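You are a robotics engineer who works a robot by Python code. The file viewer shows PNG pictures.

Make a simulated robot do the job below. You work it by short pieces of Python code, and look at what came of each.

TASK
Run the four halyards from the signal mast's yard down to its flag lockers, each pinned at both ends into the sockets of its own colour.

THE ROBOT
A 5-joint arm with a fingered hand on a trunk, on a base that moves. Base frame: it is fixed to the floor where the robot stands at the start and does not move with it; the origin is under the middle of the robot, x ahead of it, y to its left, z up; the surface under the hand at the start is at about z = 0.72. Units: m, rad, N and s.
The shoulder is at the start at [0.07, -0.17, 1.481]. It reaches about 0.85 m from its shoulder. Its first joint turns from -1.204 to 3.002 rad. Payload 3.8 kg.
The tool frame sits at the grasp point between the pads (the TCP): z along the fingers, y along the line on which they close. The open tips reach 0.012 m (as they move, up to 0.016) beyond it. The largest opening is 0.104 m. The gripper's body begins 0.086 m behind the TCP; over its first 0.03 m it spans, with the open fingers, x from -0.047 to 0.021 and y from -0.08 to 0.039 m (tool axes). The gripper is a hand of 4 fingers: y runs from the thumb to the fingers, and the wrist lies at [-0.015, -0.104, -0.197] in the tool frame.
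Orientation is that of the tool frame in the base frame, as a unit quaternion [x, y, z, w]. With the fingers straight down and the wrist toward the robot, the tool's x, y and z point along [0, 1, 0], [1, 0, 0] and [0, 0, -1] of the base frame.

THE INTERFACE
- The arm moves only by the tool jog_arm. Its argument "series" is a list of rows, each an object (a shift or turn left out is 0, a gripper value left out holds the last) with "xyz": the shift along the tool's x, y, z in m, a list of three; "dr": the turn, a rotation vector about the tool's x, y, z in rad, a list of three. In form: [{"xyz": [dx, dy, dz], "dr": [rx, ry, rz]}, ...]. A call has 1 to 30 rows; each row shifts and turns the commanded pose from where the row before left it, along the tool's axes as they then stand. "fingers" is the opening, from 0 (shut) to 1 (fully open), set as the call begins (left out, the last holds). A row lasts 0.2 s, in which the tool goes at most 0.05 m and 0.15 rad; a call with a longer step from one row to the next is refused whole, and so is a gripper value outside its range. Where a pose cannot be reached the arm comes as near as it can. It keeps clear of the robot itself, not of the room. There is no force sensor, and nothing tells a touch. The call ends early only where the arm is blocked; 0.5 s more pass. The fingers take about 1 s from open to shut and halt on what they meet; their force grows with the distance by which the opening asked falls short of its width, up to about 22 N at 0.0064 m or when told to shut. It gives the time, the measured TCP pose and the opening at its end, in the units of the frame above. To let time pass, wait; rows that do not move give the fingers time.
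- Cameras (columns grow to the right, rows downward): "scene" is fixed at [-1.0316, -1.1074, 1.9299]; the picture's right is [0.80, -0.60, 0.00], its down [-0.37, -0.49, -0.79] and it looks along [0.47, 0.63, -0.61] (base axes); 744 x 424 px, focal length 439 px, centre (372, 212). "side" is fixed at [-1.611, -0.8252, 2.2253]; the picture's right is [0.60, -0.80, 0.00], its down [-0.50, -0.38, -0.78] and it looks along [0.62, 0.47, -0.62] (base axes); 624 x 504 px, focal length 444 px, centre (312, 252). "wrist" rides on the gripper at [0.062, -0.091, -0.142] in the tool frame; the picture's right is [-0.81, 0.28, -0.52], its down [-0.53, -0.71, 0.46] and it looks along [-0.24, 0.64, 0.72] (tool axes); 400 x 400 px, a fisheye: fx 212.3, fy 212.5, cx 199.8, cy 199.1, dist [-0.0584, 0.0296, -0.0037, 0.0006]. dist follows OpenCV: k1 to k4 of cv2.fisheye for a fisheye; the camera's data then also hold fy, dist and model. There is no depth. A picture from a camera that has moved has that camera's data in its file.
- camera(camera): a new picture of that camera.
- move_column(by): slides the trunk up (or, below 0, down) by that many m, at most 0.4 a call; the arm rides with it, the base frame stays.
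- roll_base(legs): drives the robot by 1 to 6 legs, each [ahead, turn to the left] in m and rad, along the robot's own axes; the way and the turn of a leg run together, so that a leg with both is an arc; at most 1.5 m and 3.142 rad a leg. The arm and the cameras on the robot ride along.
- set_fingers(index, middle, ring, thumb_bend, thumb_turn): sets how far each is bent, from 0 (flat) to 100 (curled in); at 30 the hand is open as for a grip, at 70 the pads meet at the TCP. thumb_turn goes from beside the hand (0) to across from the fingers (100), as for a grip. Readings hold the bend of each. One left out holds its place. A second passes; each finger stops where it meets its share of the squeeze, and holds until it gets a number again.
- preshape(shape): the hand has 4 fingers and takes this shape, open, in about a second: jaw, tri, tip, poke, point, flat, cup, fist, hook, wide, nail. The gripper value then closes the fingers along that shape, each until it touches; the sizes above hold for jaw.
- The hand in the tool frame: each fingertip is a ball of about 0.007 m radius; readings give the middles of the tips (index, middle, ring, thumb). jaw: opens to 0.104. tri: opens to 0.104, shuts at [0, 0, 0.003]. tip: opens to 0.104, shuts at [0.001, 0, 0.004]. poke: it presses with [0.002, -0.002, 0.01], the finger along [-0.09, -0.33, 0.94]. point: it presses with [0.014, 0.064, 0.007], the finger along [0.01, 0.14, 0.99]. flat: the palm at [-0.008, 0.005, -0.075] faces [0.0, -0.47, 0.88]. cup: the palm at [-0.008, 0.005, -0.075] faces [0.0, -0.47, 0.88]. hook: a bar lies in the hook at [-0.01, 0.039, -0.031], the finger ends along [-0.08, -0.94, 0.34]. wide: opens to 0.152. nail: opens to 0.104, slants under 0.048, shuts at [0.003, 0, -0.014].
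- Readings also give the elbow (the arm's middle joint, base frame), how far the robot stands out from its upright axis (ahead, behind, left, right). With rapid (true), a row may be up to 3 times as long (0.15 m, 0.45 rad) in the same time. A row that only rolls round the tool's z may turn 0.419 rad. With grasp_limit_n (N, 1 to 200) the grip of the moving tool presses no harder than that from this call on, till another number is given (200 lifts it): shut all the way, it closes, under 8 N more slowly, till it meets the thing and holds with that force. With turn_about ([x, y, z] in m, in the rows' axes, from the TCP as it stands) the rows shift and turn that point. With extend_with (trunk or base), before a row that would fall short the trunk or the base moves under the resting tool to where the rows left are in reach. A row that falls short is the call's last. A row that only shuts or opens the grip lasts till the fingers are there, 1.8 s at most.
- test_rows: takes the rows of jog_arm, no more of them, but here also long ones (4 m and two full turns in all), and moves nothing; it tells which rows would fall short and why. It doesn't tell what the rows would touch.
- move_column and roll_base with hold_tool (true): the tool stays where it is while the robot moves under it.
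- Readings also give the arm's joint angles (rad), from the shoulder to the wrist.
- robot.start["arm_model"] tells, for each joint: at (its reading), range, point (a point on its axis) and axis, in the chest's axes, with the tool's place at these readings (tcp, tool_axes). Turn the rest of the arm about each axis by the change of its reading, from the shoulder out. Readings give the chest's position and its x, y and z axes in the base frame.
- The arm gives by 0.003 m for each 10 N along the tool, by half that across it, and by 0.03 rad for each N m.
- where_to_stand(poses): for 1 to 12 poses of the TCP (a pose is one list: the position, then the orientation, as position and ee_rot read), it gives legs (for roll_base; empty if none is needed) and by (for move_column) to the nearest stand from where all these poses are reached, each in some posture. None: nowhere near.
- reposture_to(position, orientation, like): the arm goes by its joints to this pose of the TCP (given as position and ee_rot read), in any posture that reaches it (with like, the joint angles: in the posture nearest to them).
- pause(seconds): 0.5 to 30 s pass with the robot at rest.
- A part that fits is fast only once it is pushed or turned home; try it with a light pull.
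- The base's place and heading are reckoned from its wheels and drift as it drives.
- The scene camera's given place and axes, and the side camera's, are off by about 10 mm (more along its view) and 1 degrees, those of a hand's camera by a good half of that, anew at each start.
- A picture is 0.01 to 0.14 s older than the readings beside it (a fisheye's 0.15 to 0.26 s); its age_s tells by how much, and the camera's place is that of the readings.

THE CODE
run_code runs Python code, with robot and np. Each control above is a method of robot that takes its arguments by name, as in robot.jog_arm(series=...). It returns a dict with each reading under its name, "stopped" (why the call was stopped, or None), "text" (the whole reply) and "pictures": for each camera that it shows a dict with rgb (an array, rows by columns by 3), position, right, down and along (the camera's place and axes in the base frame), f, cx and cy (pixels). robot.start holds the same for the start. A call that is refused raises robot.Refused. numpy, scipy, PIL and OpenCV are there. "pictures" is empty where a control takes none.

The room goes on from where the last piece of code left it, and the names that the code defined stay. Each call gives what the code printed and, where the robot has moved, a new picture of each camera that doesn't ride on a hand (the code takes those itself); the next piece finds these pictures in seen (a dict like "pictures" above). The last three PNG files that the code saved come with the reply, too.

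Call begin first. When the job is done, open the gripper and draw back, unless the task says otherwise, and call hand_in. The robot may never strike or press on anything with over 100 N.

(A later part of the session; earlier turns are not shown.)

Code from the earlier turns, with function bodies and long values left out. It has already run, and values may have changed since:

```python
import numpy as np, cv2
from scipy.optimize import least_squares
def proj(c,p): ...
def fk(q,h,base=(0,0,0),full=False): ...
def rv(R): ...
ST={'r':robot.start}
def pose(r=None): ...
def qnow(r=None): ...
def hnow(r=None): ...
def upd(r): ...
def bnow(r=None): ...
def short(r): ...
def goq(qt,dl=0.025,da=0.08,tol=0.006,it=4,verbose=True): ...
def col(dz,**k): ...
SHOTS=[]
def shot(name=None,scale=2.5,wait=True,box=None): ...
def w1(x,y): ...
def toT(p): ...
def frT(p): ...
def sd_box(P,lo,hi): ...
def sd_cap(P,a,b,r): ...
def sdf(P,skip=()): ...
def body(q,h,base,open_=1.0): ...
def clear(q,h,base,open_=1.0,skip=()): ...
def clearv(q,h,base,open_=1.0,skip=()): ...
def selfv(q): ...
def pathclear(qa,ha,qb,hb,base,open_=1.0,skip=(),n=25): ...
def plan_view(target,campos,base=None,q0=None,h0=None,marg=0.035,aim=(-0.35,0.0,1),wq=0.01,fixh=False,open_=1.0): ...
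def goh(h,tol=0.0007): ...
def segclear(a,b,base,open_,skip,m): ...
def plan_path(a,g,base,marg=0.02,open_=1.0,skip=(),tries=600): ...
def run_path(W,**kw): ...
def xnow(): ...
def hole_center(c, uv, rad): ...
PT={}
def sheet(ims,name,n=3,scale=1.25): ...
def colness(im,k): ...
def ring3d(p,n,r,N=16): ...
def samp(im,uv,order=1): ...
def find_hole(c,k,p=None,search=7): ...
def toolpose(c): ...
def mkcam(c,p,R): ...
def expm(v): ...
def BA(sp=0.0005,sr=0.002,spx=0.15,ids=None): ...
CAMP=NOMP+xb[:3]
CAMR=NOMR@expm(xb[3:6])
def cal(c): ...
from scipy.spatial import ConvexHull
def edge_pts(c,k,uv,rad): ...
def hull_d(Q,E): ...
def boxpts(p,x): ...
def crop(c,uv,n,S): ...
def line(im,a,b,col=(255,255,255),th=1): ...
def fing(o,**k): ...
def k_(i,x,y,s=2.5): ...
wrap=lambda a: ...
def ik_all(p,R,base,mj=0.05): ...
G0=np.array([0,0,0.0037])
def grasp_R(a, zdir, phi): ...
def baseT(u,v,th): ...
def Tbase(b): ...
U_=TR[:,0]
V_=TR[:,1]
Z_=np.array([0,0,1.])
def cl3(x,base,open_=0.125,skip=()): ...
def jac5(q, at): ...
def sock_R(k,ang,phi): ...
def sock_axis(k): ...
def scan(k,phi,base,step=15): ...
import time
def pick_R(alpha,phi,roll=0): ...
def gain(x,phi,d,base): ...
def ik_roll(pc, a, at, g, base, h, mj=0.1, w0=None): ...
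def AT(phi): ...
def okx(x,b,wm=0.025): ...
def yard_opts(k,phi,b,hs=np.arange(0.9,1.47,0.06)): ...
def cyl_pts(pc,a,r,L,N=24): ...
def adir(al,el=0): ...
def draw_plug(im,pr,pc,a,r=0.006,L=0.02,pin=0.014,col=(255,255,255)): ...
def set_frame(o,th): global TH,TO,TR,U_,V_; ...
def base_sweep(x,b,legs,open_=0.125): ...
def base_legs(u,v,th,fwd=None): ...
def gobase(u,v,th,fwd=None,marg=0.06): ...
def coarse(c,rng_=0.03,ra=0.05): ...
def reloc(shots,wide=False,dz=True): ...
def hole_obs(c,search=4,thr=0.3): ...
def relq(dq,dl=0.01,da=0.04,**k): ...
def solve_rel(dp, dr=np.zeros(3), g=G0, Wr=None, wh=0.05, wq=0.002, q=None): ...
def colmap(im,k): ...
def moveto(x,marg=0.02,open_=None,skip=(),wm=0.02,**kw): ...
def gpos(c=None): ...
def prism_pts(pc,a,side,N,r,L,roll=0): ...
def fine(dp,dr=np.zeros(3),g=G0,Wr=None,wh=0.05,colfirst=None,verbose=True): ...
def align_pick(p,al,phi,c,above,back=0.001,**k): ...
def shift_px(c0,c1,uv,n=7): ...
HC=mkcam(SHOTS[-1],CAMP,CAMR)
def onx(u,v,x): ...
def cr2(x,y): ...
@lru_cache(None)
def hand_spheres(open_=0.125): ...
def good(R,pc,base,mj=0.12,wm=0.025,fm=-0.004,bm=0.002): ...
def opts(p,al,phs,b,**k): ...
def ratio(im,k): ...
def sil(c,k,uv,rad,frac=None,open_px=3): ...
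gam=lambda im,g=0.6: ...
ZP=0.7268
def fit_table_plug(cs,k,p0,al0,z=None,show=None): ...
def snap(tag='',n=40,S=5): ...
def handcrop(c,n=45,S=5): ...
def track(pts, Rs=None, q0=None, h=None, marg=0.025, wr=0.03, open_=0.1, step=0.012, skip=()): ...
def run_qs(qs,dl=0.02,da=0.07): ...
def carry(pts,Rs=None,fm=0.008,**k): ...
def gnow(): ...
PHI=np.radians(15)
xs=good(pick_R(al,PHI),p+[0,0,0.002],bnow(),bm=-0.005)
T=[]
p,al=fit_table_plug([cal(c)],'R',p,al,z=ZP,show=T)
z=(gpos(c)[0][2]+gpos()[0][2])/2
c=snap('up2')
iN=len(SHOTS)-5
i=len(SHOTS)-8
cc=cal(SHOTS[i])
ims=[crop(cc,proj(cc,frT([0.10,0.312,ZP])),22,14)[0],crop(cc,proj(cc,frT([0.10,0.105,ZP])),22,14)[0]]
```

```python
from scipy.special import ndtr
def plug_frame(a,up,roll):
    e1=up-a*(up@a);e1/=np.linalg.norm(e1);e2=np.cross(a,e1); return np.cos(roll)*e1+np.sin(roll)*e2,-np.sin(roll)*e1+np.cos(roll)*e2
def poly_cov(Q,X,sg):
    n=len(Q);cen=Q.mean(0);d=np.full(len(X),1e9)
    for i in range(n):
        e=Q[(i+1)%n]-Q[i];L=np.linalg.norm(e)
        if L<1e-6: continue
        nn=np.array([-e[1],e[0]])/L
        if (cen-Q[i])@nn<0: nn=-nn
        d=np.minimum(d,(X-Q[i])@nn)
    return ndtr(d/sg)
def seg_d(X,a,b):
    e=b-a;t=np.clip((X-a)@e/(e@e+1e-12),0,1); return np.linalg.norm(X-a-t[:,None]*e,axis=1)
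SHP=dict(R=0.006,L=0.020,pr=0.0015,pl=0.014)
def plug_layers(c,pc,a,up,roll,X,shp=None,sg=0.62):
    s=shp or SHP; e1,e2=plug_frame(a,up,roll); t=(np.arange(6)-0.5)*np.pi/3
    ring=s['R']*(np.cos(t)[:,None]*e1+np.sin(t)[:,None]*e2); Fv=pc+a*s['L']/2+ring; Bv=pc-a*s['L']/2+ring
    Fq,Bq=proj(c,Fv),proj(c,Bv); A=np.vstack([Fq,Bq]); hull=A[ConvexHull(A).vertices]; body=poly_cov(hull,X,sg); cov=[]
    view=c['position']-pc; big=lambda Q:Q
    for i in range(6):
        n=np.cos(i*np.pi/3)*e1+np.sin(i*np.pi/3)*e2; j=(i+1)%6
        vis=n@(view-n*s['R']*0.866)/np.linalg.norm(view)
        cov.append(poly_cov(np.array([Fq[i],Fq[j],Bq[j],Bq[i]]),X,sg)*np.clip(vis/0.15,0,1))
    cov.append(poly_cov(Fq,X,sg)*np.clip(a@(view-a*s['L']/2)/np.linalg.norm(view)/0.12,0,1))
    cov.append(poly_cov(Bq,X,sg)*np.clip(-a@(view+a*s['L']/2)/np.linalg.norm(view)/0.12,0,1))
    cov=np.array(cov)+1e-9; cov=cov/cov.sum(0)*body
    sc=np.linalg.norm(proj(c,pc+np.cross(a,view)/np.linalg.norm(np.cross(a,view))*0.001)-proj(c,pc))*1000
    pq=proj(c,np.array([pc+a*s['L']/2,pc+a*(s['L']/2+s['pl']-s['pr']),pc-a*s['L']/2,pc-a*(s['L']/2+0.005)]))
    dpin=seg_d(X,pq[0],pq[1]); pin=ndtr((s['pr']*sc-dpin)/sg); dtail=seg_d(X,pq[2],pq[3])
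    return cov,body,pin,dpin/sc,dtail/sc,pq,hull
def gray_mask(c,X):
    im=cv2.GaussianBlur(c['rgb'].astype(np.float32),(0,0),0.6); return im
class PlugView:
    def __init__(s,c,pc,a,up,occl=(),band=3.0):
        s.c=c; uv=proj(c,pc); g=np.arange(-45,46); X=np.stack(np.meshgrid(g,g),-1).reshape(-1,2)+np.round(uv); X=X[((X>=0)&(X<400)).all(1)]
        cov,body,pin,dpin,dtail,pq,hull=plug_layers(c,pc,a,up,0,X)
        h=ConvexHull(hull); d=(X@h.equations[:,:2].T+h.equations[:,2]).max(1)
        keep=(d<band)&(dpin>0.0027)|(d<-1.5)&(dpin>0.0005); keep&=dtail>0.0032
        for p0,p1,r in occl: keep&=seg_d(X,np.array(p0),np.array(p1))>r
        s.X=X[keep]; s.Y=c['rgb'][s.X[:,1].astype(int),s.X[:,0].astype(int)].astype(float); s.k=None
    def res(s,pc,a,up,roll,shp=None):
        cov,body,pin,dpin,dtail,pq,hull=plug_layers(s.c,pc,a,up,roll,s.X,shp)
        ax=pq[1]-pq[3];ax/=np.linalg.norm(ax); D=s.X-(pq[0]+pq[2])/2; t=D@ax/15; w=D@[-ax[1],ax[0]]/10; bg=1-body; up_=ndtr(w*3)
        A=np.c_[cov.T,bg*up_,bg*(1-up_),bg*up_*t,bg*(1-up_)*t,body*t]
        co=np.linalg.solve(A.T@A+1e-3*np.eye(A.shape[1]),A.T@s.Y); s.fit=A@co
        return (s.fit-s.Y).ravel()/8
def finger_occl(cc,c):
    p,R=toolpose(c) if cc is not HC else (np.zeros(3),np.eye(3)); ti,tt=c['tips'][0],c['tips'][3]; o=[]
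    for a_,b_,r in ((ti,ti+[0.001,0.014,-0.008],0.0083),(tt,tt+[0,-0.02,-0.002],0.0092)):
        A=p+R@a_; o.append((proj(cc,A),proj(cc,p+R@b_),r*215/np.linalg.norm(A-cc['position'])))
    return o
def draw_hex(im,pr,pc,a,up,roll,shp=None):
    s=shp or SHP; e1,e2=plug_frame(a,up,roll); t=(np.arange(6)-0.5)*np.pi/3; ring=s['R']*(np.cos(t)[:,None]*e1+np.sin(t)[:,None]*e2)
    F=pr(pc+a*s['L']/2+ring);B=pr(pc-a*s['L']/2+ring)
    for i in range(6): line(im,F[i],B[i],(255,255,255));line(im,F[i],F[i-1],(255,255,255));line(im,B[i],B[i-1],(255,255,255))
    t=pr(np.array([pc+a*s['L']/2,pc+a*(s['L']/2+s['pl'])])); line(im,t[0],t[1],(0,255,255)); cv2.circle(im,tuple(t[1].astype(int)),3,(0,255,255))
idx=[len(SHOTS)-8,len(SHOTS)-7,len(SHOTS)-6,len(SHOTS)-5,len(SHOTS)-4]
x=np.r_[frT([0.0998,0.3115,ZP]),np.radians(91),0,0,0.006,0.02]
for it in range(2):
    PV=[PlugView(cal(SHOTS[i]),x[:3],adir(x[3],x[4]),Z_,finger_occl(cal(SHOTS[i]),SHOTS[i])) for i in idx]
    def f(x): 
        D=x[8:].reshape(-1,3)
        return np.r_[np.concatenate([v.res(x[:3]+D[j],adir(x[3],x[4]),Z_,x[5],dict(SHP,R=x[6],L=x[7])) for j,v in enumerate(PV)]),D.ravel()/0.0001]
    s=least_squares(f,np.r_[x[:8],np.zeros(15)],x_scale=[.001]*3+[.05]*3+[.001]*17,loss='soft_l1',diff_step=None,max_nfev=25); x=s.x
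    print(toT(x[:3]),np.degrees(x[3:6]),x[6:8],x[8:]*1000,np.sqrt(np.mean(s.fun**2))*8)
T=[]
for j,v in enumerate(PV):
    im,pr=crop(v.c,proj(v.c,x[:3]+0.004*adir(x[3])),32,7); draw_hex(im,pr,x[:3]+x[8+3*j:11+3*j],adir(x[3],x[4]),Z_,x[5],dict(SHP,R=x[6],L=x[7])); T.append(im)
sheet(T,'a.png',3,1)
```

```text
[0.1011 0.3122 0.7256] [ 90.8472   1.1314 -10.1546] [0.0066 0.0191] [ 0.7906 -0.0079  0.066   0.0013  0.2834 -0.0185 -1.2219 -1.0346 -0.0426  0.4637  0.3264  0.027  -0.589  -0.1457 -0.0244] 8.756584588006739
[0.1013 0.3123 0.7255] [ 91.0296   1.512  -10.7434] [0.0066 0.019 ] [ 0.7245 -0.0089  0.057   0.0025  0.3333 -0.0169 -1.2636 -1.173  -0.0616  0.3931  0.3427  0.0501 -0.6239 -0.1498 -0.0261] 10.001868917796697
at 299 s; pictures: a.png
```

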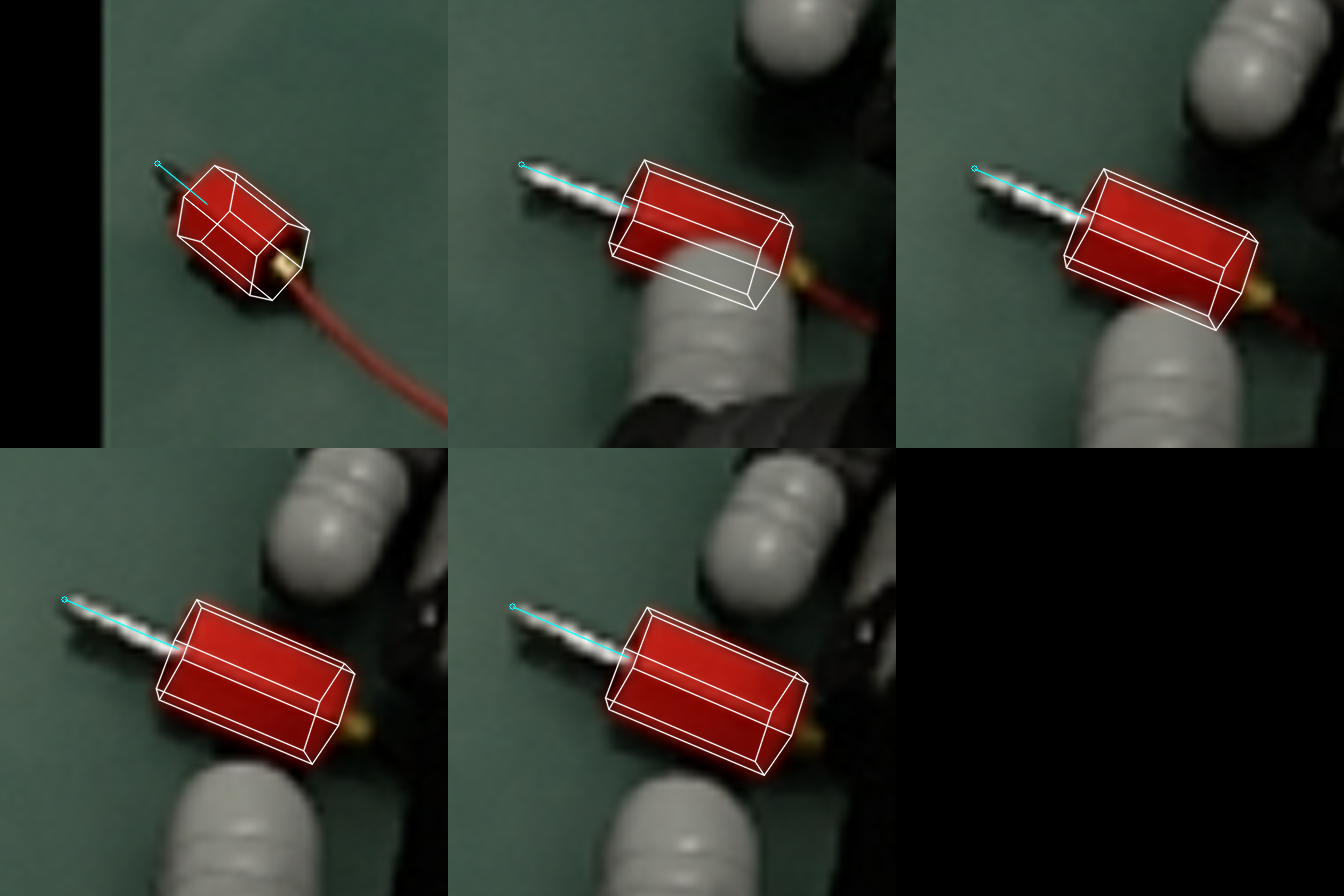

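```python
def ycc(im):
    im=im.astype(float); Y=im@[0.299,0.587,0.114]; return np.stack([Y,(im[...,2]-Y)*0.564,(im[...,0]-Y)*0.713],-1)
PSF=dict(s1=0.55,s2=1.3,k=0.6,sc=0.95)
def poly_d(Q,X):
    n=len(Q);cen=Q.mean(0);E=np.roll(Q,-1,0)-Q;L=np.linalg.norm(E,axis=1);ok=L>1e-6;N=np.stack([-E[:,1],E[:,0]],1)[ok]/L[ok,None];Qo=Q[ok]
    N*=np.sign(((cen-Qo)*N).sum(1)+1e-12)[:,None]; return (X@N.T-(Qo*N).sum(1))
class PlugView:
    SS=3
    def __init__(s,c,pc,a,up,occl=(),band=3.5,lumw=1.0):
        s.c=c; uv=np.round(proj(c,pc)).astype(int); s.n=26; s.o=np.clip(uv-s.n,0,399-2*s.n); g=np.arange(2*s.n+1); X=np.stack(np.meshgrid(g,g),-1).reshape(-1,2)+s.o
        gs=(np.arange((2*s.n+1)*2)+0.5)/2-0.5; s.XS=np.stack(np.meshgrid(gs,gs),-1).reshape(-1,2)+s.o
        cov,body,pin,dpin,dtail,pq,hull=plug_layers(c,pc,a,up,0,X)
        h=ConvexHull(hull); d=(X@h.equations[:,:2].T+h.equations[:,2]).max(1)
        keep=(d<band)&(dpin>0.003)|(d<-2.5)&(dpin>0.002); keep&=dtail>0.0035
        for p0,p1,r in occl: keep&=seg_d(X,np.array(p0),np.array(p1))>r
        s.keep=keep; s.X=X[keep]; s.Y=ycc(c['rgb'])[s.X[:,1],s.X[:,0]]; s.inner=d[keep]<-1.0; s.lumw=lumw
    def res(s,pc,a,up,roll,shp=None,psf=None):
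        shp=shp or SHP; psf=psf or PSF; c=s.c
        e1,e2=plug_frame(a,up,roll); t=(np.arange(6)-0.5)*np.pi/3; ring=shp['R']*(np.cos(t)[:,None]*e1+np.sin(t)[:,None]*e2)
        Fq,Bq=proj(c,pc+a*shp['L']/2+ring),proj(c,pc-a*shp['L']/2+ring); view=c['position']-pc; L=[]
        m=2*(2*s.n+1)
        def cv(Q): 
            d=poly_d(Q,s.XS); return np.clip(np.clip(d*2+0.5,0,1).prod(1),0,1)
        for i in range(6):
            n=np.cos(i*np.pi/3)*e1+np.sin(i*np.pi/3)*e2; j=(i+1)%6; vis=n@(view-n*shp['R']*0.866)/np.linalg.norm(view)
            L.append(cv(np.array([Fq[i],Fq[j],Bq[j],Bq[i]]))*min(1,vis/0.08) if vis>0 else np.zeros(m*m))
        for Q,sg in ((Fq,1),(Bq,-1)):
            vis=sg*a@(view-sg*a*shp['L']/2)/np.linalg.norm(view); L.append(cv(Q)*min(1,vis/0.08) if vis>0 else np.zeros(m*m))
        A=np.vstack([Fq,Bq]); body=cv(A[ConvexHull(A).vertices]); L=np.array(L)+1e-9; L=(L/L.sum(0)*body).T.reshape(m,m,8)
        def bl(sg):
            o=np.concatenate([cv2.GaussianBlur(np.ascontiguousarray(L[...,i:i+4]),(0,0),2*sg) for i in (0,4)],-1); return o.reshape(m//2,2,m//2,2,8).mean((1,3)).reshape(-1,8)[s.keep]
        ax=(Fq.mean(0)-Bq.mean(0));ax/=np.linalg.norm(ax); D=s.X-(Fq.mean(0)+Bq.mean(0))/2; t=D@ax/15; up_=ndtr(D@[-ax[1],ax[0]]/3); out=[]
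        for B,ch,w in (((1+psf['k'])*bl(psf['s1'])-psf['k']*bl(psf['s2']),[0],s.lumw*np.where(s.inner,1,0.35)),(bl(psf['sc']),[1,2],np.ones(len(t)))):
            b=B.sum(1);bg=1-b; A=np.c_[B,b,bg*up_,bg*(1-up_),bg*up_*t,bg*(1-up_)*t,b*t]*w[:,None]; Y=s.Y[:,ch]*w[:,None]
            co=np.linalg.solve(A.T@A+np.diag([1.0]*8+[1e-4]*6),A.T@Y); out+=[(A@co-Y).ravel(),co[:8].ravel()]
        return np.concatenate(out)/3
def num_ls(f,x0,steps,nfev=20,**k):
    steps=np.array(steps,float)
    def jac(z):
        f0=f(z*steps); return np.array([(f((z+np.eye(len(z))[i]*0.1)*steps)-f0)/0.1 for i in range(len(z))]).T
    s=least_squares(lambda z:f(z*steps),np.array(x0)/steps,jac=jac,loss='soft_l1',max_nfev=nfev,xtol=1e-5,**k); s.x=s.x*steps; s.steps=steps; return s
x=np.r_[frT([0.1008,0.312,0.7265]),np.radians(91),0.006,0.02,0.55,1.3,0.6,0.95]
idx2=[idx[0],idx[2],idx[3],idx[4]]
t0=time.time()
for it in range(2):
    D0_=np.zeros(12) if it==0 else x[10:]
    PV=[PlugView(cal(SHOTS[i]),x[:3]+D0_[3*j:3*j+3],adir(x[3]),Z_,finger_occl(cal(SHOTS[i]),SHOTS[i])) for j,i in enumerate(idx2)]
    def f(x): 
        D=x[10:].reshape(-1,3)
        return np.r_[np.concatenate([v.res(x[:3]+D[j],adir(x[3]),Z_,0,dict(SHP,R=x[4],L=x[5]),dict(zip(('s1','s2','k','sc'),x[6:10]))) for j,v in enumerate(PV)]),D.ravel()/0.0004]
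    s=num_ls(f,np.r_[x[:10],D0_],[.0005]*3+[.03]+[.0003]*2+[0.1]*4+[.0005]*12,nfev=12); x=s.x
    print(toT(x[:3]),np.degrees(x[3]),x[4:10],x[10:]*1000,np.sqrt(np.mean(s.fun**2))*3,time.time()-t0)
T=[]
for j,v in enumerate(PV):
    im,pr=crop(v.c,proj(v.c,x[:3]+0.004*adir(x[3])),32,7); draw_hex(im,pr,x[:3]+x[10+3*j:13+3*j],adir(x[3]),Z_,0,dict(SHP,R=x[4],L=x[5])); T.append(im)
sheet(T,'a.png',2,1)
```

```text
Traceback (most recent call last):
  File "code53", line 42, in <lambda>
    s=least_squares(lambda z:f(z*steps),np.array(x0)/steps,jac=jac,loss='soft_l1',max_nfev=nfev,xtol=1e-5,**k); s.x=s.x*steps; s.steps=steps; return s
                             ~^^^^^^^^^
  File "code53", line 51, in f
    return np.r_[np.concatenate([v.res(x[:3]+D[j],adir(x[3]),Z_,0,dict(SHP,R=x[4],L=x[5]),dict(zip(('s1','s2','k','sc'),x[6:10]))) for j,v in enumerate(PV)]),D.ravel()/0.0004]
                                 ~~~~~^^^^^^^^^^^^^^^^^^^^^^^^^^^^^^^^^^^^^^^^^^^^^^^^^^^^^^^^^^^^^^^^^^^^^^^^^^^^^^^^^^^^^^^^^^^^
  File "code53", line 34, in res
    for B,ch,w in (((1+psf['k'])*bl(psf['s1'])-psf['k']*bl(psf['s2']),[0],s.lumw*np.where(s.inner,1,0.35)),(bl(psf['sc']),[1,2],np.ones(len(t)))):
                                                        ~~^^^^^^^^^^^
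  File "code53", line 32, in bl
    o=np.concatenate([cv2.GaussianBlur(np.ascontiguousarray(L[...,i:i+4]),(0,0),2*sg) for i in (0,4)],-1); return o.reshape(m//2,2,m//2,2,8).mean((1,3)).reshape(-1,8)[s.keep]
                      ~~~~~~~~~~~~~~~~^^^^^^^^^^^^^^^^^^^^^^^^^^^^^^^^^^^^^^^^^^^^^^^
cv2.error: OpenCV(4.12.0) /io/opencv/modules/imgproc/src/smooth.dispatch.cpp:293: error: (-215:Assertion failed) ksize.width > 0 && ksize.width % 2 == 1 && ksize.height > 0 && ksize.height % 2 == 1 in function 'createGaussianKernels'
at 299 s; pictures: none, as the robot has not moved
```

```python
def num_ls(f,x0,steps,nfev=20,**k):
    steps=np.array(steps,float); x0=np.array(x0,float); g=lambda z:f(x0+z*steps)
    def jac(z):
        f0=g(z); return np.array([(g(z+np.eye(len(z))[i]*0.1)-f0)/0.1 for i in range(len(z))]).T
    s=least_squares(g,np.zeros(len(x0)),jac=jac,loss='soft_l1',max_nfev=nfev,xtol=1e-3,ftol=1e-5,**k); s.x=x0+s.x*steps; s.steps=steps; return s
x=np.r_[frT([0.1008,0.312,0.7265]),np.radians(91),0.006,0.02,0.55,1.3,0.6,0.95]
t0=time.time()
for it in range(2):
    D0_=np.zeros(12) if it==0 else x[10:]
    PV=[PlugView(cal(SHOTS[i]),x[:3]+D0_[3*j:3*j+3],adir(x[3]),Z_,finger_occl(cal(SHOTS[i]),SHOTS[i])) for j,i in enumerate(idx2)]
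    def f(x): 
        D=x[10:].reshape(-1,3)
        return np.r_[np.concatenate([v.res(x[:3]+D[j],adir(x[3]),Z_,0,dict(SHP,R=x[4],L=x[5]),dict(zip(('s1','s2','k','sc'),np.abs(x[6:10])+0.01))) for j,v in enumerate(PV)]),D.ravel()/0.0004]
    s=num_ls(f,np.r_[x[:10],D0_],[.0005]*3+[.03]+[.0003]*2+[0.1]*4+[.0005]*12,nfev=12); x=s.x
    print(toT(x[:3]),np.degrees(x[3]),x[4:10],x[10:]*1000,np.sqrt(np.mean(s.fun**2))*3,time.time()-t0)
T=[]
for j,v in enumerate(PV):
    im,pr=crop(v.c,proj(v.c,x[:3]+0.004*adir(x[3])),32,7); draw_hex(im,pr,x[:3]+x[10+3*j:13+3*j],adir(x[3]),Z_,0,dict(SHP,R=x[4],L=x[5])); T.append(im)
sheet(T,'a.png',2,1)
```

```text
[0.1015 0.3116 0.7242] 90.31756390290168 [0.007  0.0193 0.7834 0.9157 1.0585 1.2365] [-0.3521 -0.0944  2.1238 -1.2589 -0.6659 -0.0945  0.6846  0.6532 -0.1588  0.0837 -0.081  -0.9896] 3.1873797340991814 13.175330638885498
[0.1013 0.3115 0.7242] 90.30164483693174 [0.007  0.0192 0.7192 0.8907 1.0756 1.2499] [-0.1566 -0.0741  1.9784 -1.3479 -0.5503  0.251   0.8692  0.7422 -0.2346  0.2442  0.0405 -1.0262] 3.1611493310340864 20.150055170059204
at 299 s; pictures: a.png
```

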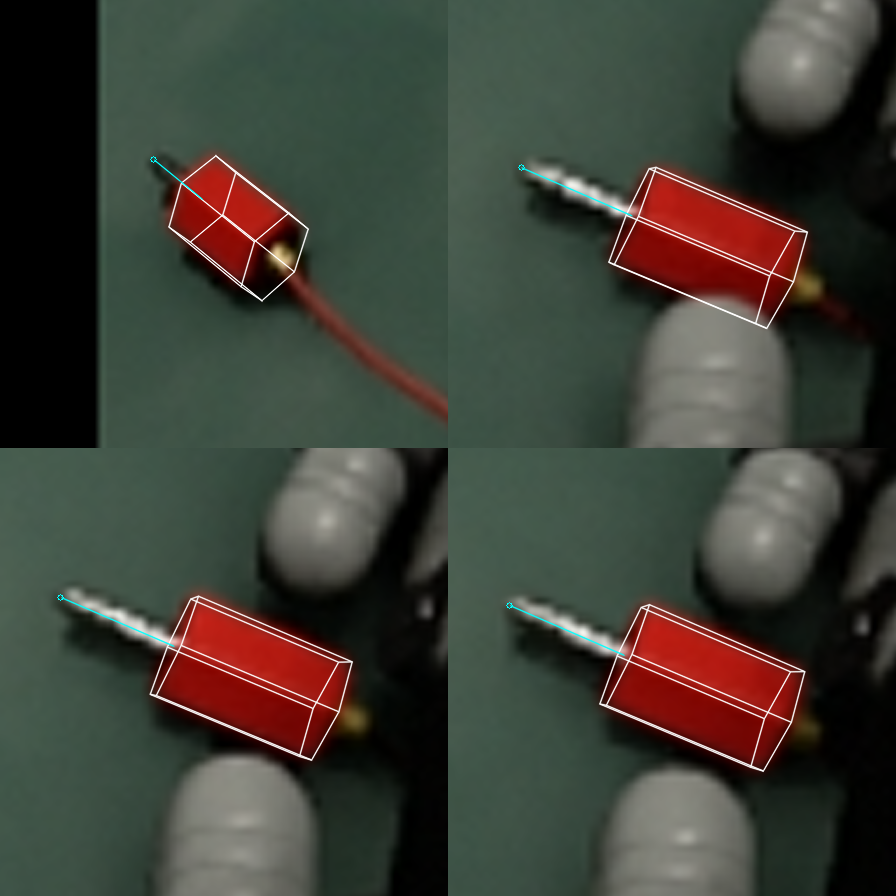

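```python
def section(shp):
    if shp['N']==4: w,h=shp['R'],shp.get('H',shp['R']); return np.array([[h,-w],[h,w],[-h,w],[-h,-w]])
    t=(np.arange(shp['N'])-0.5)*2*np.pi/shp['N']; return shp['R']*np.stack([np.cos(t),np.sin(t)],1)
def res_(s,pc,a,up,roll,shp=None,psf=None):
    shp=shp or SHP; psf=psf or PSF; c=s.c
    e1,e2=plug_frame(a,up,roll); S2=section(shp); ring=S2[:,:1]*e1+S2[:,1:]*e2; N=len(ring)
    Fq,Bq=proj(c,pc+a*shp['L']/2+ring),proj(c,pc-a*shp['L']/2+ring); view=c['position']-pc; L=[]; m=2*(2*s.n+1)
    def cv(Q): return np.clip(poly_d(Q,s.XS)*2+0.5,0,1).prod(1)
    for i in range(6):
        if i>=N: L.append(np.zeros(m*m)); continue
        j=(i+1)%N; mid=(ring[i]+ring[j])/2; n=mid/np.linalg.norm(mid); vis=n@(view-mid)/np.linalg.norm(view)
        L.append(cv(np.array([Fq[i],Fq[j],Bq[j],Bq[i]]))*min(1,vis/0.08) if vis>0 else np.zeros(m*m))
    for Q,sg in ((Fq,1),(Bq,-1)):
        vis=sg*a@(view-sg*a*shp['L']/2)/np.linalg.norm(view); L.append(cv(Q)*min(1,vis/0.08) if vis>0 else np.zeros(m*m))
    A=np.vstack([Fq,Bq]); body=cv(A[ConvexHull(A).vertices]); L=np.array(L)+1e-9; L=(L/L.sum(0)*body).T.reshape(m,m,8)
    def bl(sg):
        o=np.concatenate([cv2.GaussianBlur(np.ascontiguousarray(L[...,i:i+4]),(0,0),2*sg) for i in (0,4)],-1); return o.reshape(m//2,2,m//2,2,8).mean((1,3)).reshape(-1,8)[s.keep]
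    ax=(Fq.mean(0)-Bq.mean(0));ax/=np.linalg.norm(ax); D=s.X-(Fq.mean(0)+Bq.mean(0))/2; t=D@ax/15; up_=ndtr(D@[-ax[1],ax[0]]/3); out=[]
    for B,ch,w in (((1+psf['k'])*bl(psf['s1'])-psf['k']*bl(psf['s2']),[0],s.lumw*np.where(s.inner,1,0.35)),(bl(psf['sc']),[1,2],np.ones(len(t)))):
        b=B.sum(1);bg=1-b; A=np.c_[B,b,bg*up_,bg*(1-up_),bg*up_*t,bg*(1-up_)*t,b*t]*w[:,None]; Y=s.Y[:,ch]*w[:,None]
        co=np.linalg.solve(A.T@A+np.diag([1.0]*8+[1e-4]*6),A.T@Y); out+=[(A@co-Y).ravel(),co[:8].ravel()]
    return np.concatenate(out)/3
PlugView.res=res_
def draw_hex(im,pr,pc,a,up,roll,shp=None):
    s=shp or SHP; e1,e2=plug_frame(a,up,roll); S2=section(s); ring=S2[:,:1]*e1+S2[:,1:]*e2
    F=pr(pc+a*s['L']/2+ring);B=pr(pc-a*s['L']/2+ring)
    for i in range(len(F)): line(im,F[i],B[i],(255,255,255));line(im,F[i],F[i-1],(255,255,255));line(im,B[i],B[i-1],(255,255,255))
    t=pr(np.array([pc+a*s['L']/2,pc+a*(s['L']/2+s['pl'])])); line(im,t[0],t[1],(0,255,255)); cv2.circle(im,tuple(t[1].astype(int)),3,(0,255,255))
PSF=dict(s1=0.6,s2=1.0,k=0.8,sc=1.2)
xh=x.copy(); T=[]
for name,mk,r0 in (('hex',lambda x:dict(SHP,N=6,R=x[4],L=x[5]),0.007),('sq',lambda x:dict(SHP,N=4,R=x[4],L=x[5]),0.0046),('rect',lambda x:dict(SHP,N=4,R=x[4],H=x[6],L=x[5]),0.0042)):
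    def f(x):
        D=x[7:].reshape(-1,3)
        return np.r_[np.concatenate([v.res(x[:3]+D[j],adir(x[3]),Z_,0,mk(x)) for j,v in enumerate(PV)]),D.ravel()/0.0004,(x[6]-0.005)/0.01]
    s=num_ls(f,np.r_[xh[:4],r0,0.02,0.005,xh[10:]],[.0005]*3+[.03]+[.0003]*3+[.0005]*12,nfev=14); x=s.x
    print(name,toT(x[:3]),np.degrees(x[3]),x[4:7],(x[7:]*1000).round(1),s.cost)
    for j in (0,2):
        v=PV[j]; im,pr=crop(v.c,proj(v.c,xh[:3]+0.004*adir(x[3])),28,8); draw_hex(im,pr,x[:3]+x[7+3*j:10+3*j],adir(x[3]),Z_,0,mk(x)); T.append(im)
sheet([T[i] for i in (0,2,4,1,3,5)],'a.png',3,1)
```

```text
hex [0.1016 0.3116 0.7236] 90.35131902008055 [0.007  0.0192 0.005 ] [-0.2  0.1  2.3 -1.  -0.9 -0.1  0.7  0.6  0.1  0.1 -0.1 -0.7] 1659.9984104521582
sq [0.101  0.3115 0.7246] 90.43358074021243 [0.0045 0.0196 0.005 ] [-0.8  0.1  3.4 -0.2 -1.1 -1.   0.8  0.7  0.4  0.3 -0.1 -0.5] 2113.8376353280155
rect [0.1005 0.3113 0.7255] 90.49417680869678 [0.0039 0.0193 0.0053] [-0.3 -0.4  2.3 -0.6 -0.5 -0.5  0.8  1.1  0.3  0.3  0.3 -0.8] 1648.1847596239154
at 299 s; pictures: a.png
```

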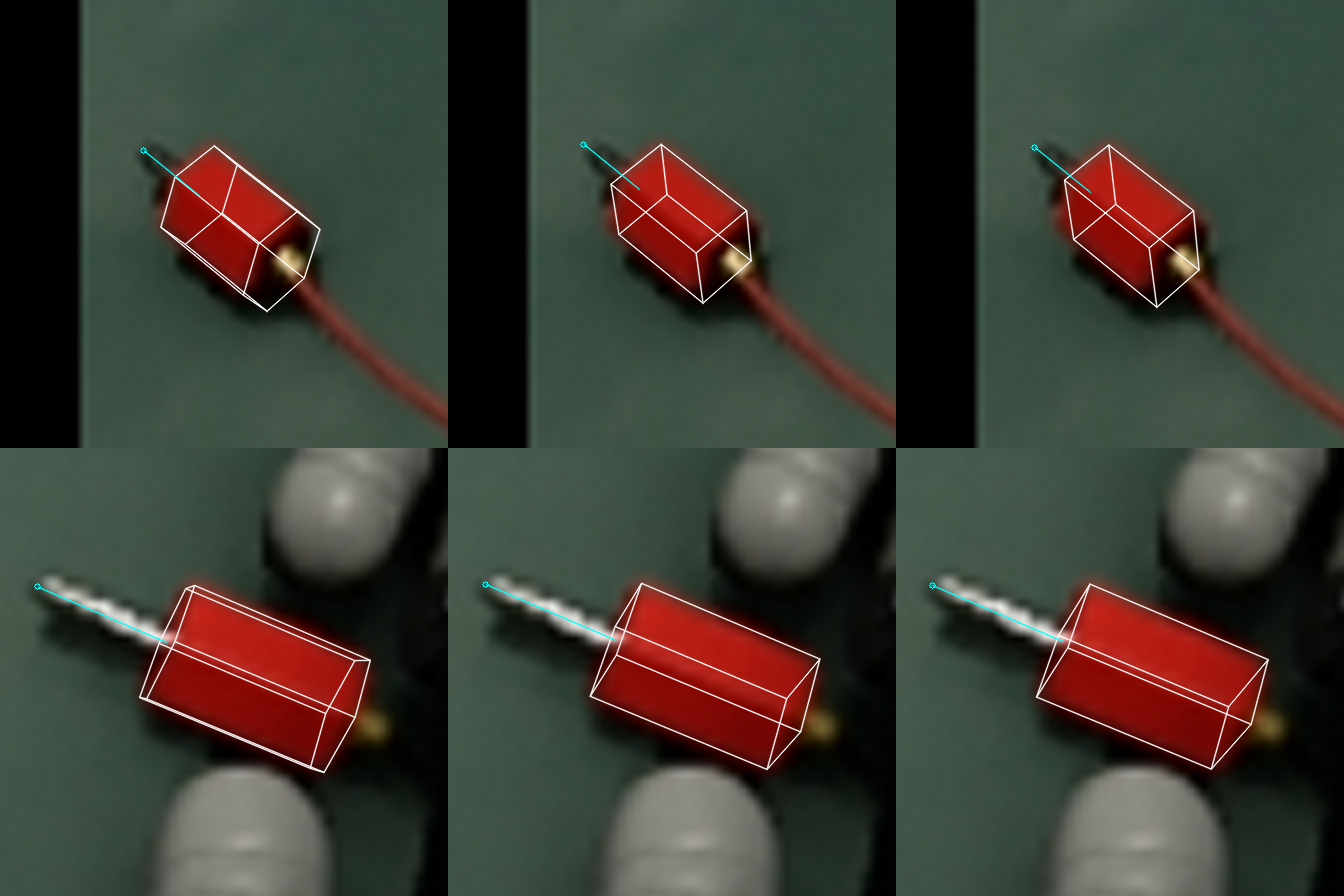

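```python
SHP=dict(N=6,R=0.0068,L=0.0193,pr=0.0015,pl=0.014)
def adir_h(phi,yaw): return np.array([np.cos(phi)*np.cos(yaw),np.sin(yaw),np.sin(phi)*np.cos(yaw)])
def hcam(c): return mkcam(c,CAMP,CAMR)
def occl_h(c,cc):
    ti,tt=c['tips'][0],c['tips'][3]; o=[]
    for A,B,r in ((ti,ti+[0.001,0.014,-0.008],0.0078),(tt+[-0.0005,-0.0008,0],tt+[0,-0.02,-0.002],0.0095)): o.append((proj(cc,A),proj(cc,B),r*215/np.linalg.norm(A-CAMP)))
    return o
def fit_hand(cs,x0,ysd=0.0003,asd=0.15,show=None,prior=None,its=2):
    # x = centre (3, tool frame), phi, yaw, roll
    x=np.array(x0,float); xp=x.copy() if prior is None else np.array(prior); up=np.array([0,0,-1.])
    for it in range(its):
        PV=[PlugView(hcam(c),x[:3],adir_h(*x[3:5]),up,occl_h(c,hcam(c))) for c in cs]
        f=lambda x:np.r_[np.concatenate([v.res(x[:3],adir_h(*x[3:5]),up,x[5]) for v in PV])/np.sqrt(len(PV)),np.repeat((x[1]-xp[1])/ysd/2,36),3*(x[3:5]-xp[3:5])/asd]
        s=num_ls(f,x,[.0005]*3+[.04]*2+[0.1],nfev=15); x=s.x
    a=adir_h(*x[3:5]); tip=x[:3]+a*(SHP['L']/2+SHP['pl'])
    print('centre',(x[:3]*1000).round(2),'phi,yaw,roll',np.degrees(x[3:]).round(1),'tip',(tip*1000).round(2),'px',proj(HC,tip).round(2),'cost',round(s.cost))
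    if show is not None:
        im,pr=crop(PV[-1].c,proj(HC,G0+[0.005,0,0.004]),32,7); im=gam(im,0.8); draw_hex(im,pr,x[:3],a,up,x[5]); show.append(im)
    return x
T=[]; Pw=frT([0.1013,0.3115,0.7250]); aw=adir(np.radians(90.4))
for i in (-5,-4):
    c=SHOTS[i]; p,R=toolpose(c); pc=R.T@(Pw-p); a=R.T@aw; x0=np.r_[pc,np.arctan2(a[2],a[0]),np.arcsin(a[1]),0]; print('truth',pc*1000,np.degrees(x0[3:5]))
    fit_hand([c],x0,show=T)
for i in (-3,-2,-1):
    c=SHOTS[i]; x0=np.r_[0.0045,(c['tips'][0,1]+c['tips'][3,1])/2,-0.0115,np.radians(13),0,0]; xin=fit_hand([c],x0,show=T)
sheet(T,'a.png',3,1)
```

```text
truth [ 1.4141  0.8481 -8.0525] [15.1912  0.5494]
centre [ 2.75  0.47 -8.59] phi,yaw,roll [19.5  3.7 -1.6] tip [25.    1.99 -0.72] px [184.34 220.44] cost 580
truth [  2.263    1.156  -11.5524] [15.1309  0.709 ]
centre [  2.18   0.87 -10.69] phi,yaw,roll [19.4  3.8 -1.3] tip [24.43  2.45 -2.83] px [186.34 219.36] cost 536
centre [  2.65  -1.47 -11.1 ] phi,yaw,roll [15.9 -2.  -7.9] tip [25.38 -2.31 -4.65] px [184.51 222.61] cost 157
centre [ 2.37 -2.26 -9.12] phi,yaw,roll [15.7  3.3 -1.2] tip [25.1  -0.92 -2.73] px [184.24 222.3 ] cost 142
centre [ 2.65 -2.33 -9.47] phi,yaw,roll [18.   5.1 -7.6] tip [25.05 -0.21 -2.19] px [184.26 221.88] cost 122
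at 299 s; pictures: a.png
```

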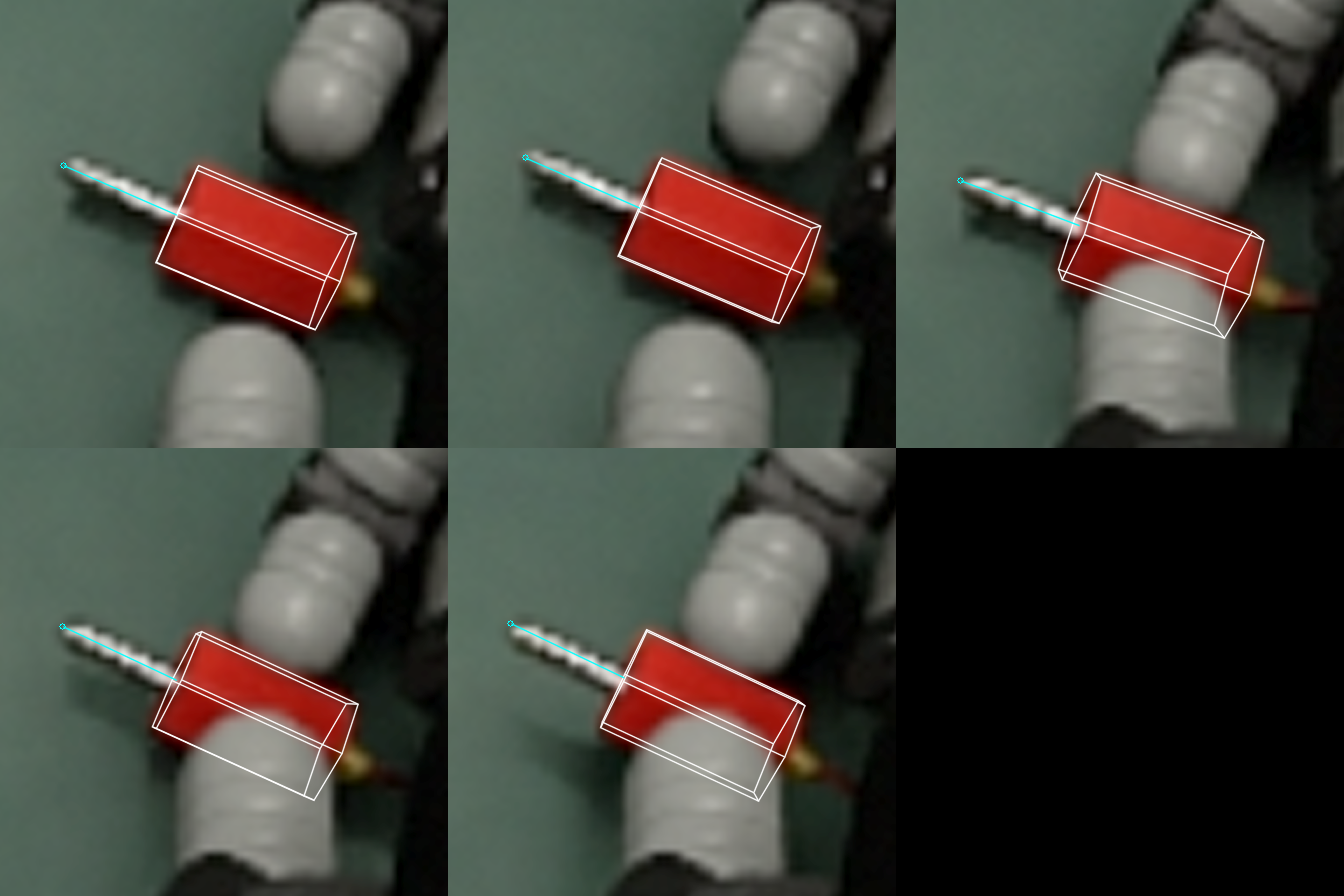

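```python
AH=adir_h(np.radians(12.7),np.radians(1.0)); CH=np.array([0.0026,-0.0024,-0.0093]); TIPH=CH+AH*0.0237
def R_ins(k,ang,AH):
    # tool attitude that puts the hand direction AH along the socket's axis
    a=sock_axis(k); t=np.radians(ang); w=(-Z_*np.cos(t)+V_*np.sin(t)) if k[0]=='y' else (U_*np.cos(t)+V_*np.sin(t))
    wt=np.array([0,0,1.])-AH*AH[2]; wt/=np.linalg.norm(wt)
    return np.stack([a,w,np.cross(a,w)],1)@np.stack([AH,wt,np.cross(AH,wt)],1).T
for ang in (-10,0,10,20,30):
    R=R_ins('lR',ang,AH); 
    for x in ik_all(PT['lR']-0.014*Z_-R@TIPH,R,bnow()): print(ang,x.round(2),np.round(cl3(x,bnow(),0.1),3),toT(PT['lR']-0.014*Z_-R@TIPH+R@CAMP))
fing(0,grasp_limit_n=12)
col(0.04)
q1,_=track([frT([0.10,0.24,0.87])],[pick_R(90,PHI)])
q2,_=track([frT([0.11,0.22,1.02])],[pick_R(90,PHI)],q0=q1[-1],h=hnow()+0.15) 
q3,_=track([frT([0.14,0.35,1.02]),frT([0.16,0.50,1.02])],[R_ins('lR',15,AH)]*2,q0=q2[-1],h=hnow()+0.15)
```

```text
-10 [-0.22  0.39  0.96  0.64 -1.07  1.39] [0.003 0.017 0.028 0.122] [0.0696 0.2536 0.7701]
0 [-0.45  0.62  1.45  0.44 -0.89  1.29] [0.003 0.018 0.028 0.192] [0.0829 0.2283 0.7701]
10 [-0.55  0.83  1.58  0.49 -0.76  1.24] [0.003 0.018 0.028 0.244] [0.1005 0.2057 0.7701]
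20 [-0.6   1.    1.6   0.62 -0.67  1.2 ] [0.003 0.018 0.028 0.279] [0.1217 0.1865 0.7701]
30 [-0.63  1.15  1.57  0.78 -0.6   1.17] [0.003 0.018 0.028 0.304] [0.1459 0.1712 0.7701]
track n 11 end [0.1006 0.2423 0.8678] attitude off 31.0 q [-0.97  1.43  2.42 -1.44  1.88] clear [0.06  0.07  0.127 0.161] maxstep 0.097
track n 12 end [0.1104 0.2221 1.0184] attitude off 35.0 q [-1.01  1.49  2.38 -1.47  1.99] clear [0.125 0.141 0.241 0.161] maxstep 0.015
track n 59 end [0.1612 0.4957 1.0206] attitude off 28.0 q [-0.47  0.13  2.03 -0.01 -1.12] clear [0.114 0.113 0.157 0.039] maxstep 0.159
at 301 s; pictures: scene, side
```

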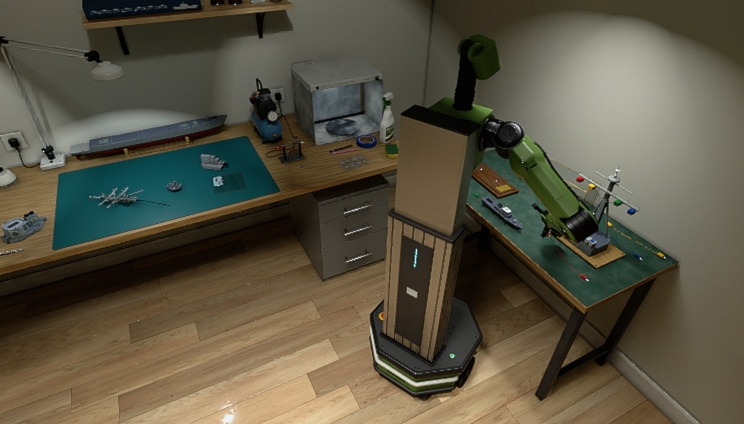

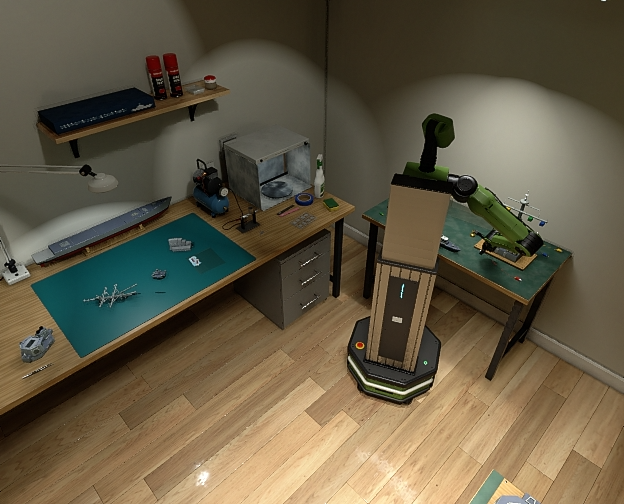

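```python
def yard_opts(k,AH,CH,b,hs=np.arange(0.9,1.47,0.04),wm=0.025):
    o=[]; phi=np.arctan2(AH[2],AH[0])
    for h in hs:
        for ang,x in ik_roll(PT[k]-0.0097*U_,U_,AH,CH,b,h):
            c=cl3(x,b,0.1)
            if c[0]>-0.002 and c[1]>0.004 and c[2]>wm and c[3]>0.04 and x[2]>0.3: o.append((round(max(gain(x,phi,d,b) for d in (U_,V_)),1),round(ang),x,c))
    return sorted(o,key=lambda t:t[0])
b=bnow()
for pu,pv in ((0.16,0.47),(0.15,0.44),(0.13,0.40),(0.12,0.36)):
    print(pu,pv,{al:[(x.round(2).tolist(),round(cl3(x,b,0.24)[2],3)) for x in good(pick_R(al,PHI),frT([pu,pv,0.728]),b,mj=0.05,bm=-0.005,wm=0.015)] for al in (90,105,120,135)})
for k in ('yR','yY','yG','yB'):
    print(k)
    for g,ang,x,c in yard_opts(k,AH,CH,b,wm=0.015)[:5]: print('  ',g,ang,x.round(2),np.round(c,3))
```

```text
0.16 0.47 {90: [], 105: [([-0.81, 2.35, 2.43, -0.75, 2.67, 1.0], np.float64(0.051))], 120: [([-0.74, 2.2, 2.34, -0.47, 2.34, 1.0], np.float64(0.051))], 135: [([-0.71, 2.16, 2.24, -0.19, 2.11, 1.0], np.float64(0.051))]}
0.15 0.44 {90: [], 105: [], 120: [], 135: [([-0.8, 2.0, 2.2, -0.2, 1.93, 1.04], np.float64(0.051))]}
0.13 0.4 {90: [], 105: [([-0.87, 1.74, 2.38, -0.73, 2.07, 1.07], np.float64(0.051))], 120: [([-0.88, 1.73, 2.25, -0.44, 1.86, 1.09], np.float64(0.054))], 135: [([-0.89, 1.8, 2.15, -0.17, 1.71, 1.09], np.float64(0.063))]}
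0.12 0.36 {90: [([-0.88, 1.47, 2.39, -0.91, 2.0, 1.1], np.float64(0.053))], 105: [([-0.89, 1.46, 2.25, -0.6, 1.78, 1.12], np.float64(0.061))], 120: [([-0.92, 1.54, 2.14, -0.33, 1.66, 1.13], np.float64(0.074))], 135: [([-0.95, 1.66, 2.04, -0.08, 1.56, 1.13], np.float64(0.089))]}
yR
   3.9 19 [ 0.17  0.38  1.67 -1.81  2.07  1.42] [0.004 0.018 0.096 0.124]
   4.0 20 [ 0.15  0.36  1.56 -1.67  2.09  1.46] [0.003 0.018 0.097 0.117]
yY
   3.9 12 [ 0.11  0.49  1.67 -1.8   2.06  1.42] [0.004 0.018 0.081 0.154]
   4.0 14 [ 0.1   0.46  1.56 -1.66  2.08  1.46] [0.004 0.018 0.081 0.145]
   5.3 79 [-0.91  1.76  1.6   0.49 -2.11  1.3 ] [0.004 0.018 0.025 0.328]
yG
   3.8 82 [-0.94  1.63  1.21  0.91 -2.23  1.3 ] [0.004 0.009 0.058 0.333]
   4.0 93 [-0.83  1.56  1.13  1.12 -2.19  1.26] [0.004 0.009 0.053 0.334]
   4.5 104 [-0.7   1.48  1.07  1.3  -2.12  1.22] [0.004 0.015 0.056 0.332]
   6.4 117 [-0.52  1.38  1.01  1.48 -2.01  1.18] [0.004 0.018 0.056 0.327]
yB
   3.4 85 [-0.91  1.59  0.95  1.22 -2.23  1.26] [0.004 0.018 0.104 0.334]
   3.4 76 [-1.01  1.64  1.03  1.02 -2.27  1.3 ] [0.004 0.019 0.1   0.333]
   3.7 94 [-0.8   1.55  0.88  1.39 -2.17  1.22] [0.004 0.018 0.109 0.334]
   4.3 104 [-0.67  1.5   0.82  1.55 -2.09  1.18] [0.004 0.018 0.114 0.333]
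   6.3 115 [-0.5   1.44  0.76  1.7  -1.97  1.14] [0.004 0.018 0.116 0.331]
at 301 s; pictures: none, as the robot has not moved
```

```python
b=bnow()
for pt in ([0.12,0.26,1.02],[0.155,0.53,1.02],[0.17,0.48,0.95],[0.195,0.40,0.89],[0.221,0.317,0.845]):
    print(pt,{ang:[x.round(2).tolist() for x in ik_all(frT(pt)-R_ins('lR',ang,AH)@G0,R_ins('lR',ang,AH),b)] for ang in (10,25,45,60)})
print(xnow(),gnow())
```

```text
[0.12, 0.26, 1.02] {10: [], 25: [[-0.78, 0.93, 1.42, 0.95, -0.83, 1.47]], 45: [[-0.87, 1.22, 1.43, 1.19, -0.79, 1.41]], 60: [[-0.92, 1.42, 1.4, 1.39, -0.79, 1.36]]}
[0.155, 0.53, 1.02] {10: [], 25: [], 45: [[0.19, 1.91, 2.32, 0.29, 0.46, 0.98], [-0.27, 1.61, 2.36, 0.16, -0.08, 1.14]], 60: []}
[0.17, 0.48, 0.95] {10: [], 25: [[-0.53, 1.17, 2.32, -0.07, -0.51, 1.2]], 45: [[0.39, 2.01, 2.06, 0.63, 0.68, 0.8], [-0.52, 1.43, 2.14, 0.39, -0.38, 1.18]], 60: [[0.23, 1.84, 2.0, 0.86, 0.42, 0.88], [-0.4, 1.62, 2.03, 0.73, -0.24, 1.12]]}
[0.195, 0.4, 0.89] {10: [[-0.57, 0.8, 1.94, 0.14, -0.79, 1.27]], 25: [[-0.62, 1.08, 1.92, 0.36, -0.63, 1.23]], 45: [[-0.62, 1.37, 1.82, 0.73, -0.5, 1.18]], 60: [[-0.56, 1.56, 1.73, 1.02, -0.41, 1.12]]}
[0.221, 0.317, 0.845] {10: [[-0.54, 0.84, 1.57, 0.49, -0.74, 1.28]], 25: [[-0.61, 1.09, 1.58, 0.69, -0.62, 1.22]], 45: [[-0.63, 1.36, 1.51, 1.04, -0.51, 1.15]], 60: [[-0.59, 1.54, 1.43, 1.33, -0.44, 1.08]]}
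[-0.841   1.028   2.105  -0.623   1.541   1.2503] [0.1008 0.3106 0.7868]
at 301 s; pictures: none, as the robot has not moved
```

```python
def travel(pt,R1=None,h1=None,dzmax=0.03,dry=False,q0=None,h0=None,fm=0.008,above=True,**k):
    b=bnow(); q=qnow() if q0 is None else q0; h=hnow() if h0 is None else h0; p,R0=fk(q,h,b); P0=p+R0@G0; P1=frT(pt)
    R1=R0 if R1 is None else R1; h1=h if h1 is None else h1; w=rv(R1@R0.T); n=max(1,int(np.ceil(abs(h1-h)/dzmax))); dh=(h1-h)/n; plan=[]; cm=np.full(4,9.); ms=0
    import io,contextlib
    colfirst=(dh>0)==above
    for i in range(1,n+1):
        t=i/n; Pt=P0+(P1-P0)*t; Rt=expm(w*t)@R0
        if colfirst: h+=dh; plan.append(('h',h))
        with contextlib.redirect_stdout(io.StringIO()): qs,cs=track([Pt-(0 if colfirst else dh)*Z_],[Rt],q0=q,h=h,**k)
        plan.append(('q',qs)); q=qs[-1]; cm=np.minimum(cm,cs); ms=max(ms,np.abs(np.diff(qs,axis=0)).max())
        if not colfirst: h+=dh; plan.append(('h',h)); cm=np.minimum(cm,cl3(np.r_[q,h],b,k.get('open_',0.1),k.get('skip',())))
    p,R=fk(q,h,b); print('travel end',toT(p+R@G0),'att off',np.degrees(np.linalg.norm(rv(R@R1.T))).round(),'q',q.round(2),'h',round(h,3),'clear',cm.round(3),'ms',round(ms,2))
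    if dry: return q,h
    if min(cm[:2])<fm or cm[2]<0.018 or cm[3]<0.02: print('NOT CLEAR'); return False
    for kind,v in plan:
        if kind=='h':
            if abs(dh)>0.001: goh(v)
        else:
            v=v.copy(); v[0]=qnow()
            if not run_qs(v): return False
        if ST['r']['stopped']: return False
    return True
T=[]
travel([0.11,0.26,0.90],pick_R(100,PHI),1.35,dzmax=0.06) and travel([0.11,0.24,1.02],pick_R(100,PHI),1.46,dzmax=0.06)
c=snap()
travel([0.12,0.26,1.02],R_ins('lR',35,AH),1.44)
upd(robot.pause(seconds=2)); c=snap(); shot('a.png',2,wait=False)
xin=fit_hand([c],xin,show=T)
T[-1]=cv2.resize(T[-1],(400,400)); sheet(T,'b.png',3,1)
```

```text
travel end [0.1107 0.2616 0.8979] att off 16.0 q [-0.96  1.32  2.13 -0.78  1.64] h 1.35 clear [0.087 0.09  0.173 0.181] ms 0.05
travel end [0.1106 0.2417 1.018 ] att off 23.0 q [-1.02  1.43  2.18 -0.94  1.77] h 1.46 clear [0.116 0.118 0.218 0.203] ms 0.03
 w 0.0056 tips [ 0.0042  0.0087 -0.0122  0.003  -0.0132 -0.015 ] g [0.1122 0.2409 1.0182] 1.0178 h 1.46
travel end [0.1216 0.2641 1.0163] att off 61.0 q [-1.01  1.44  2.23 -0.7  -0.41] h 1.44 clear [0.117 0.119 0.233 0.195] ms 0.05
 w 0.0056 tips [ 0.0042  0.0087 -0.0122  0.003  -0.0132 -0.015 ] g [0.1234 0.2641 1.0171] 1.017 h 1.4399
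centre [ 1.8  -2.34 -8.57] phi,yaw,roll [14.6  3.5 -2.3] tip [24.64 -0.88 -2.61] px [184.67 222.61] cost 162
at 327 s; pictures: scene, side, a.png, b.png
```

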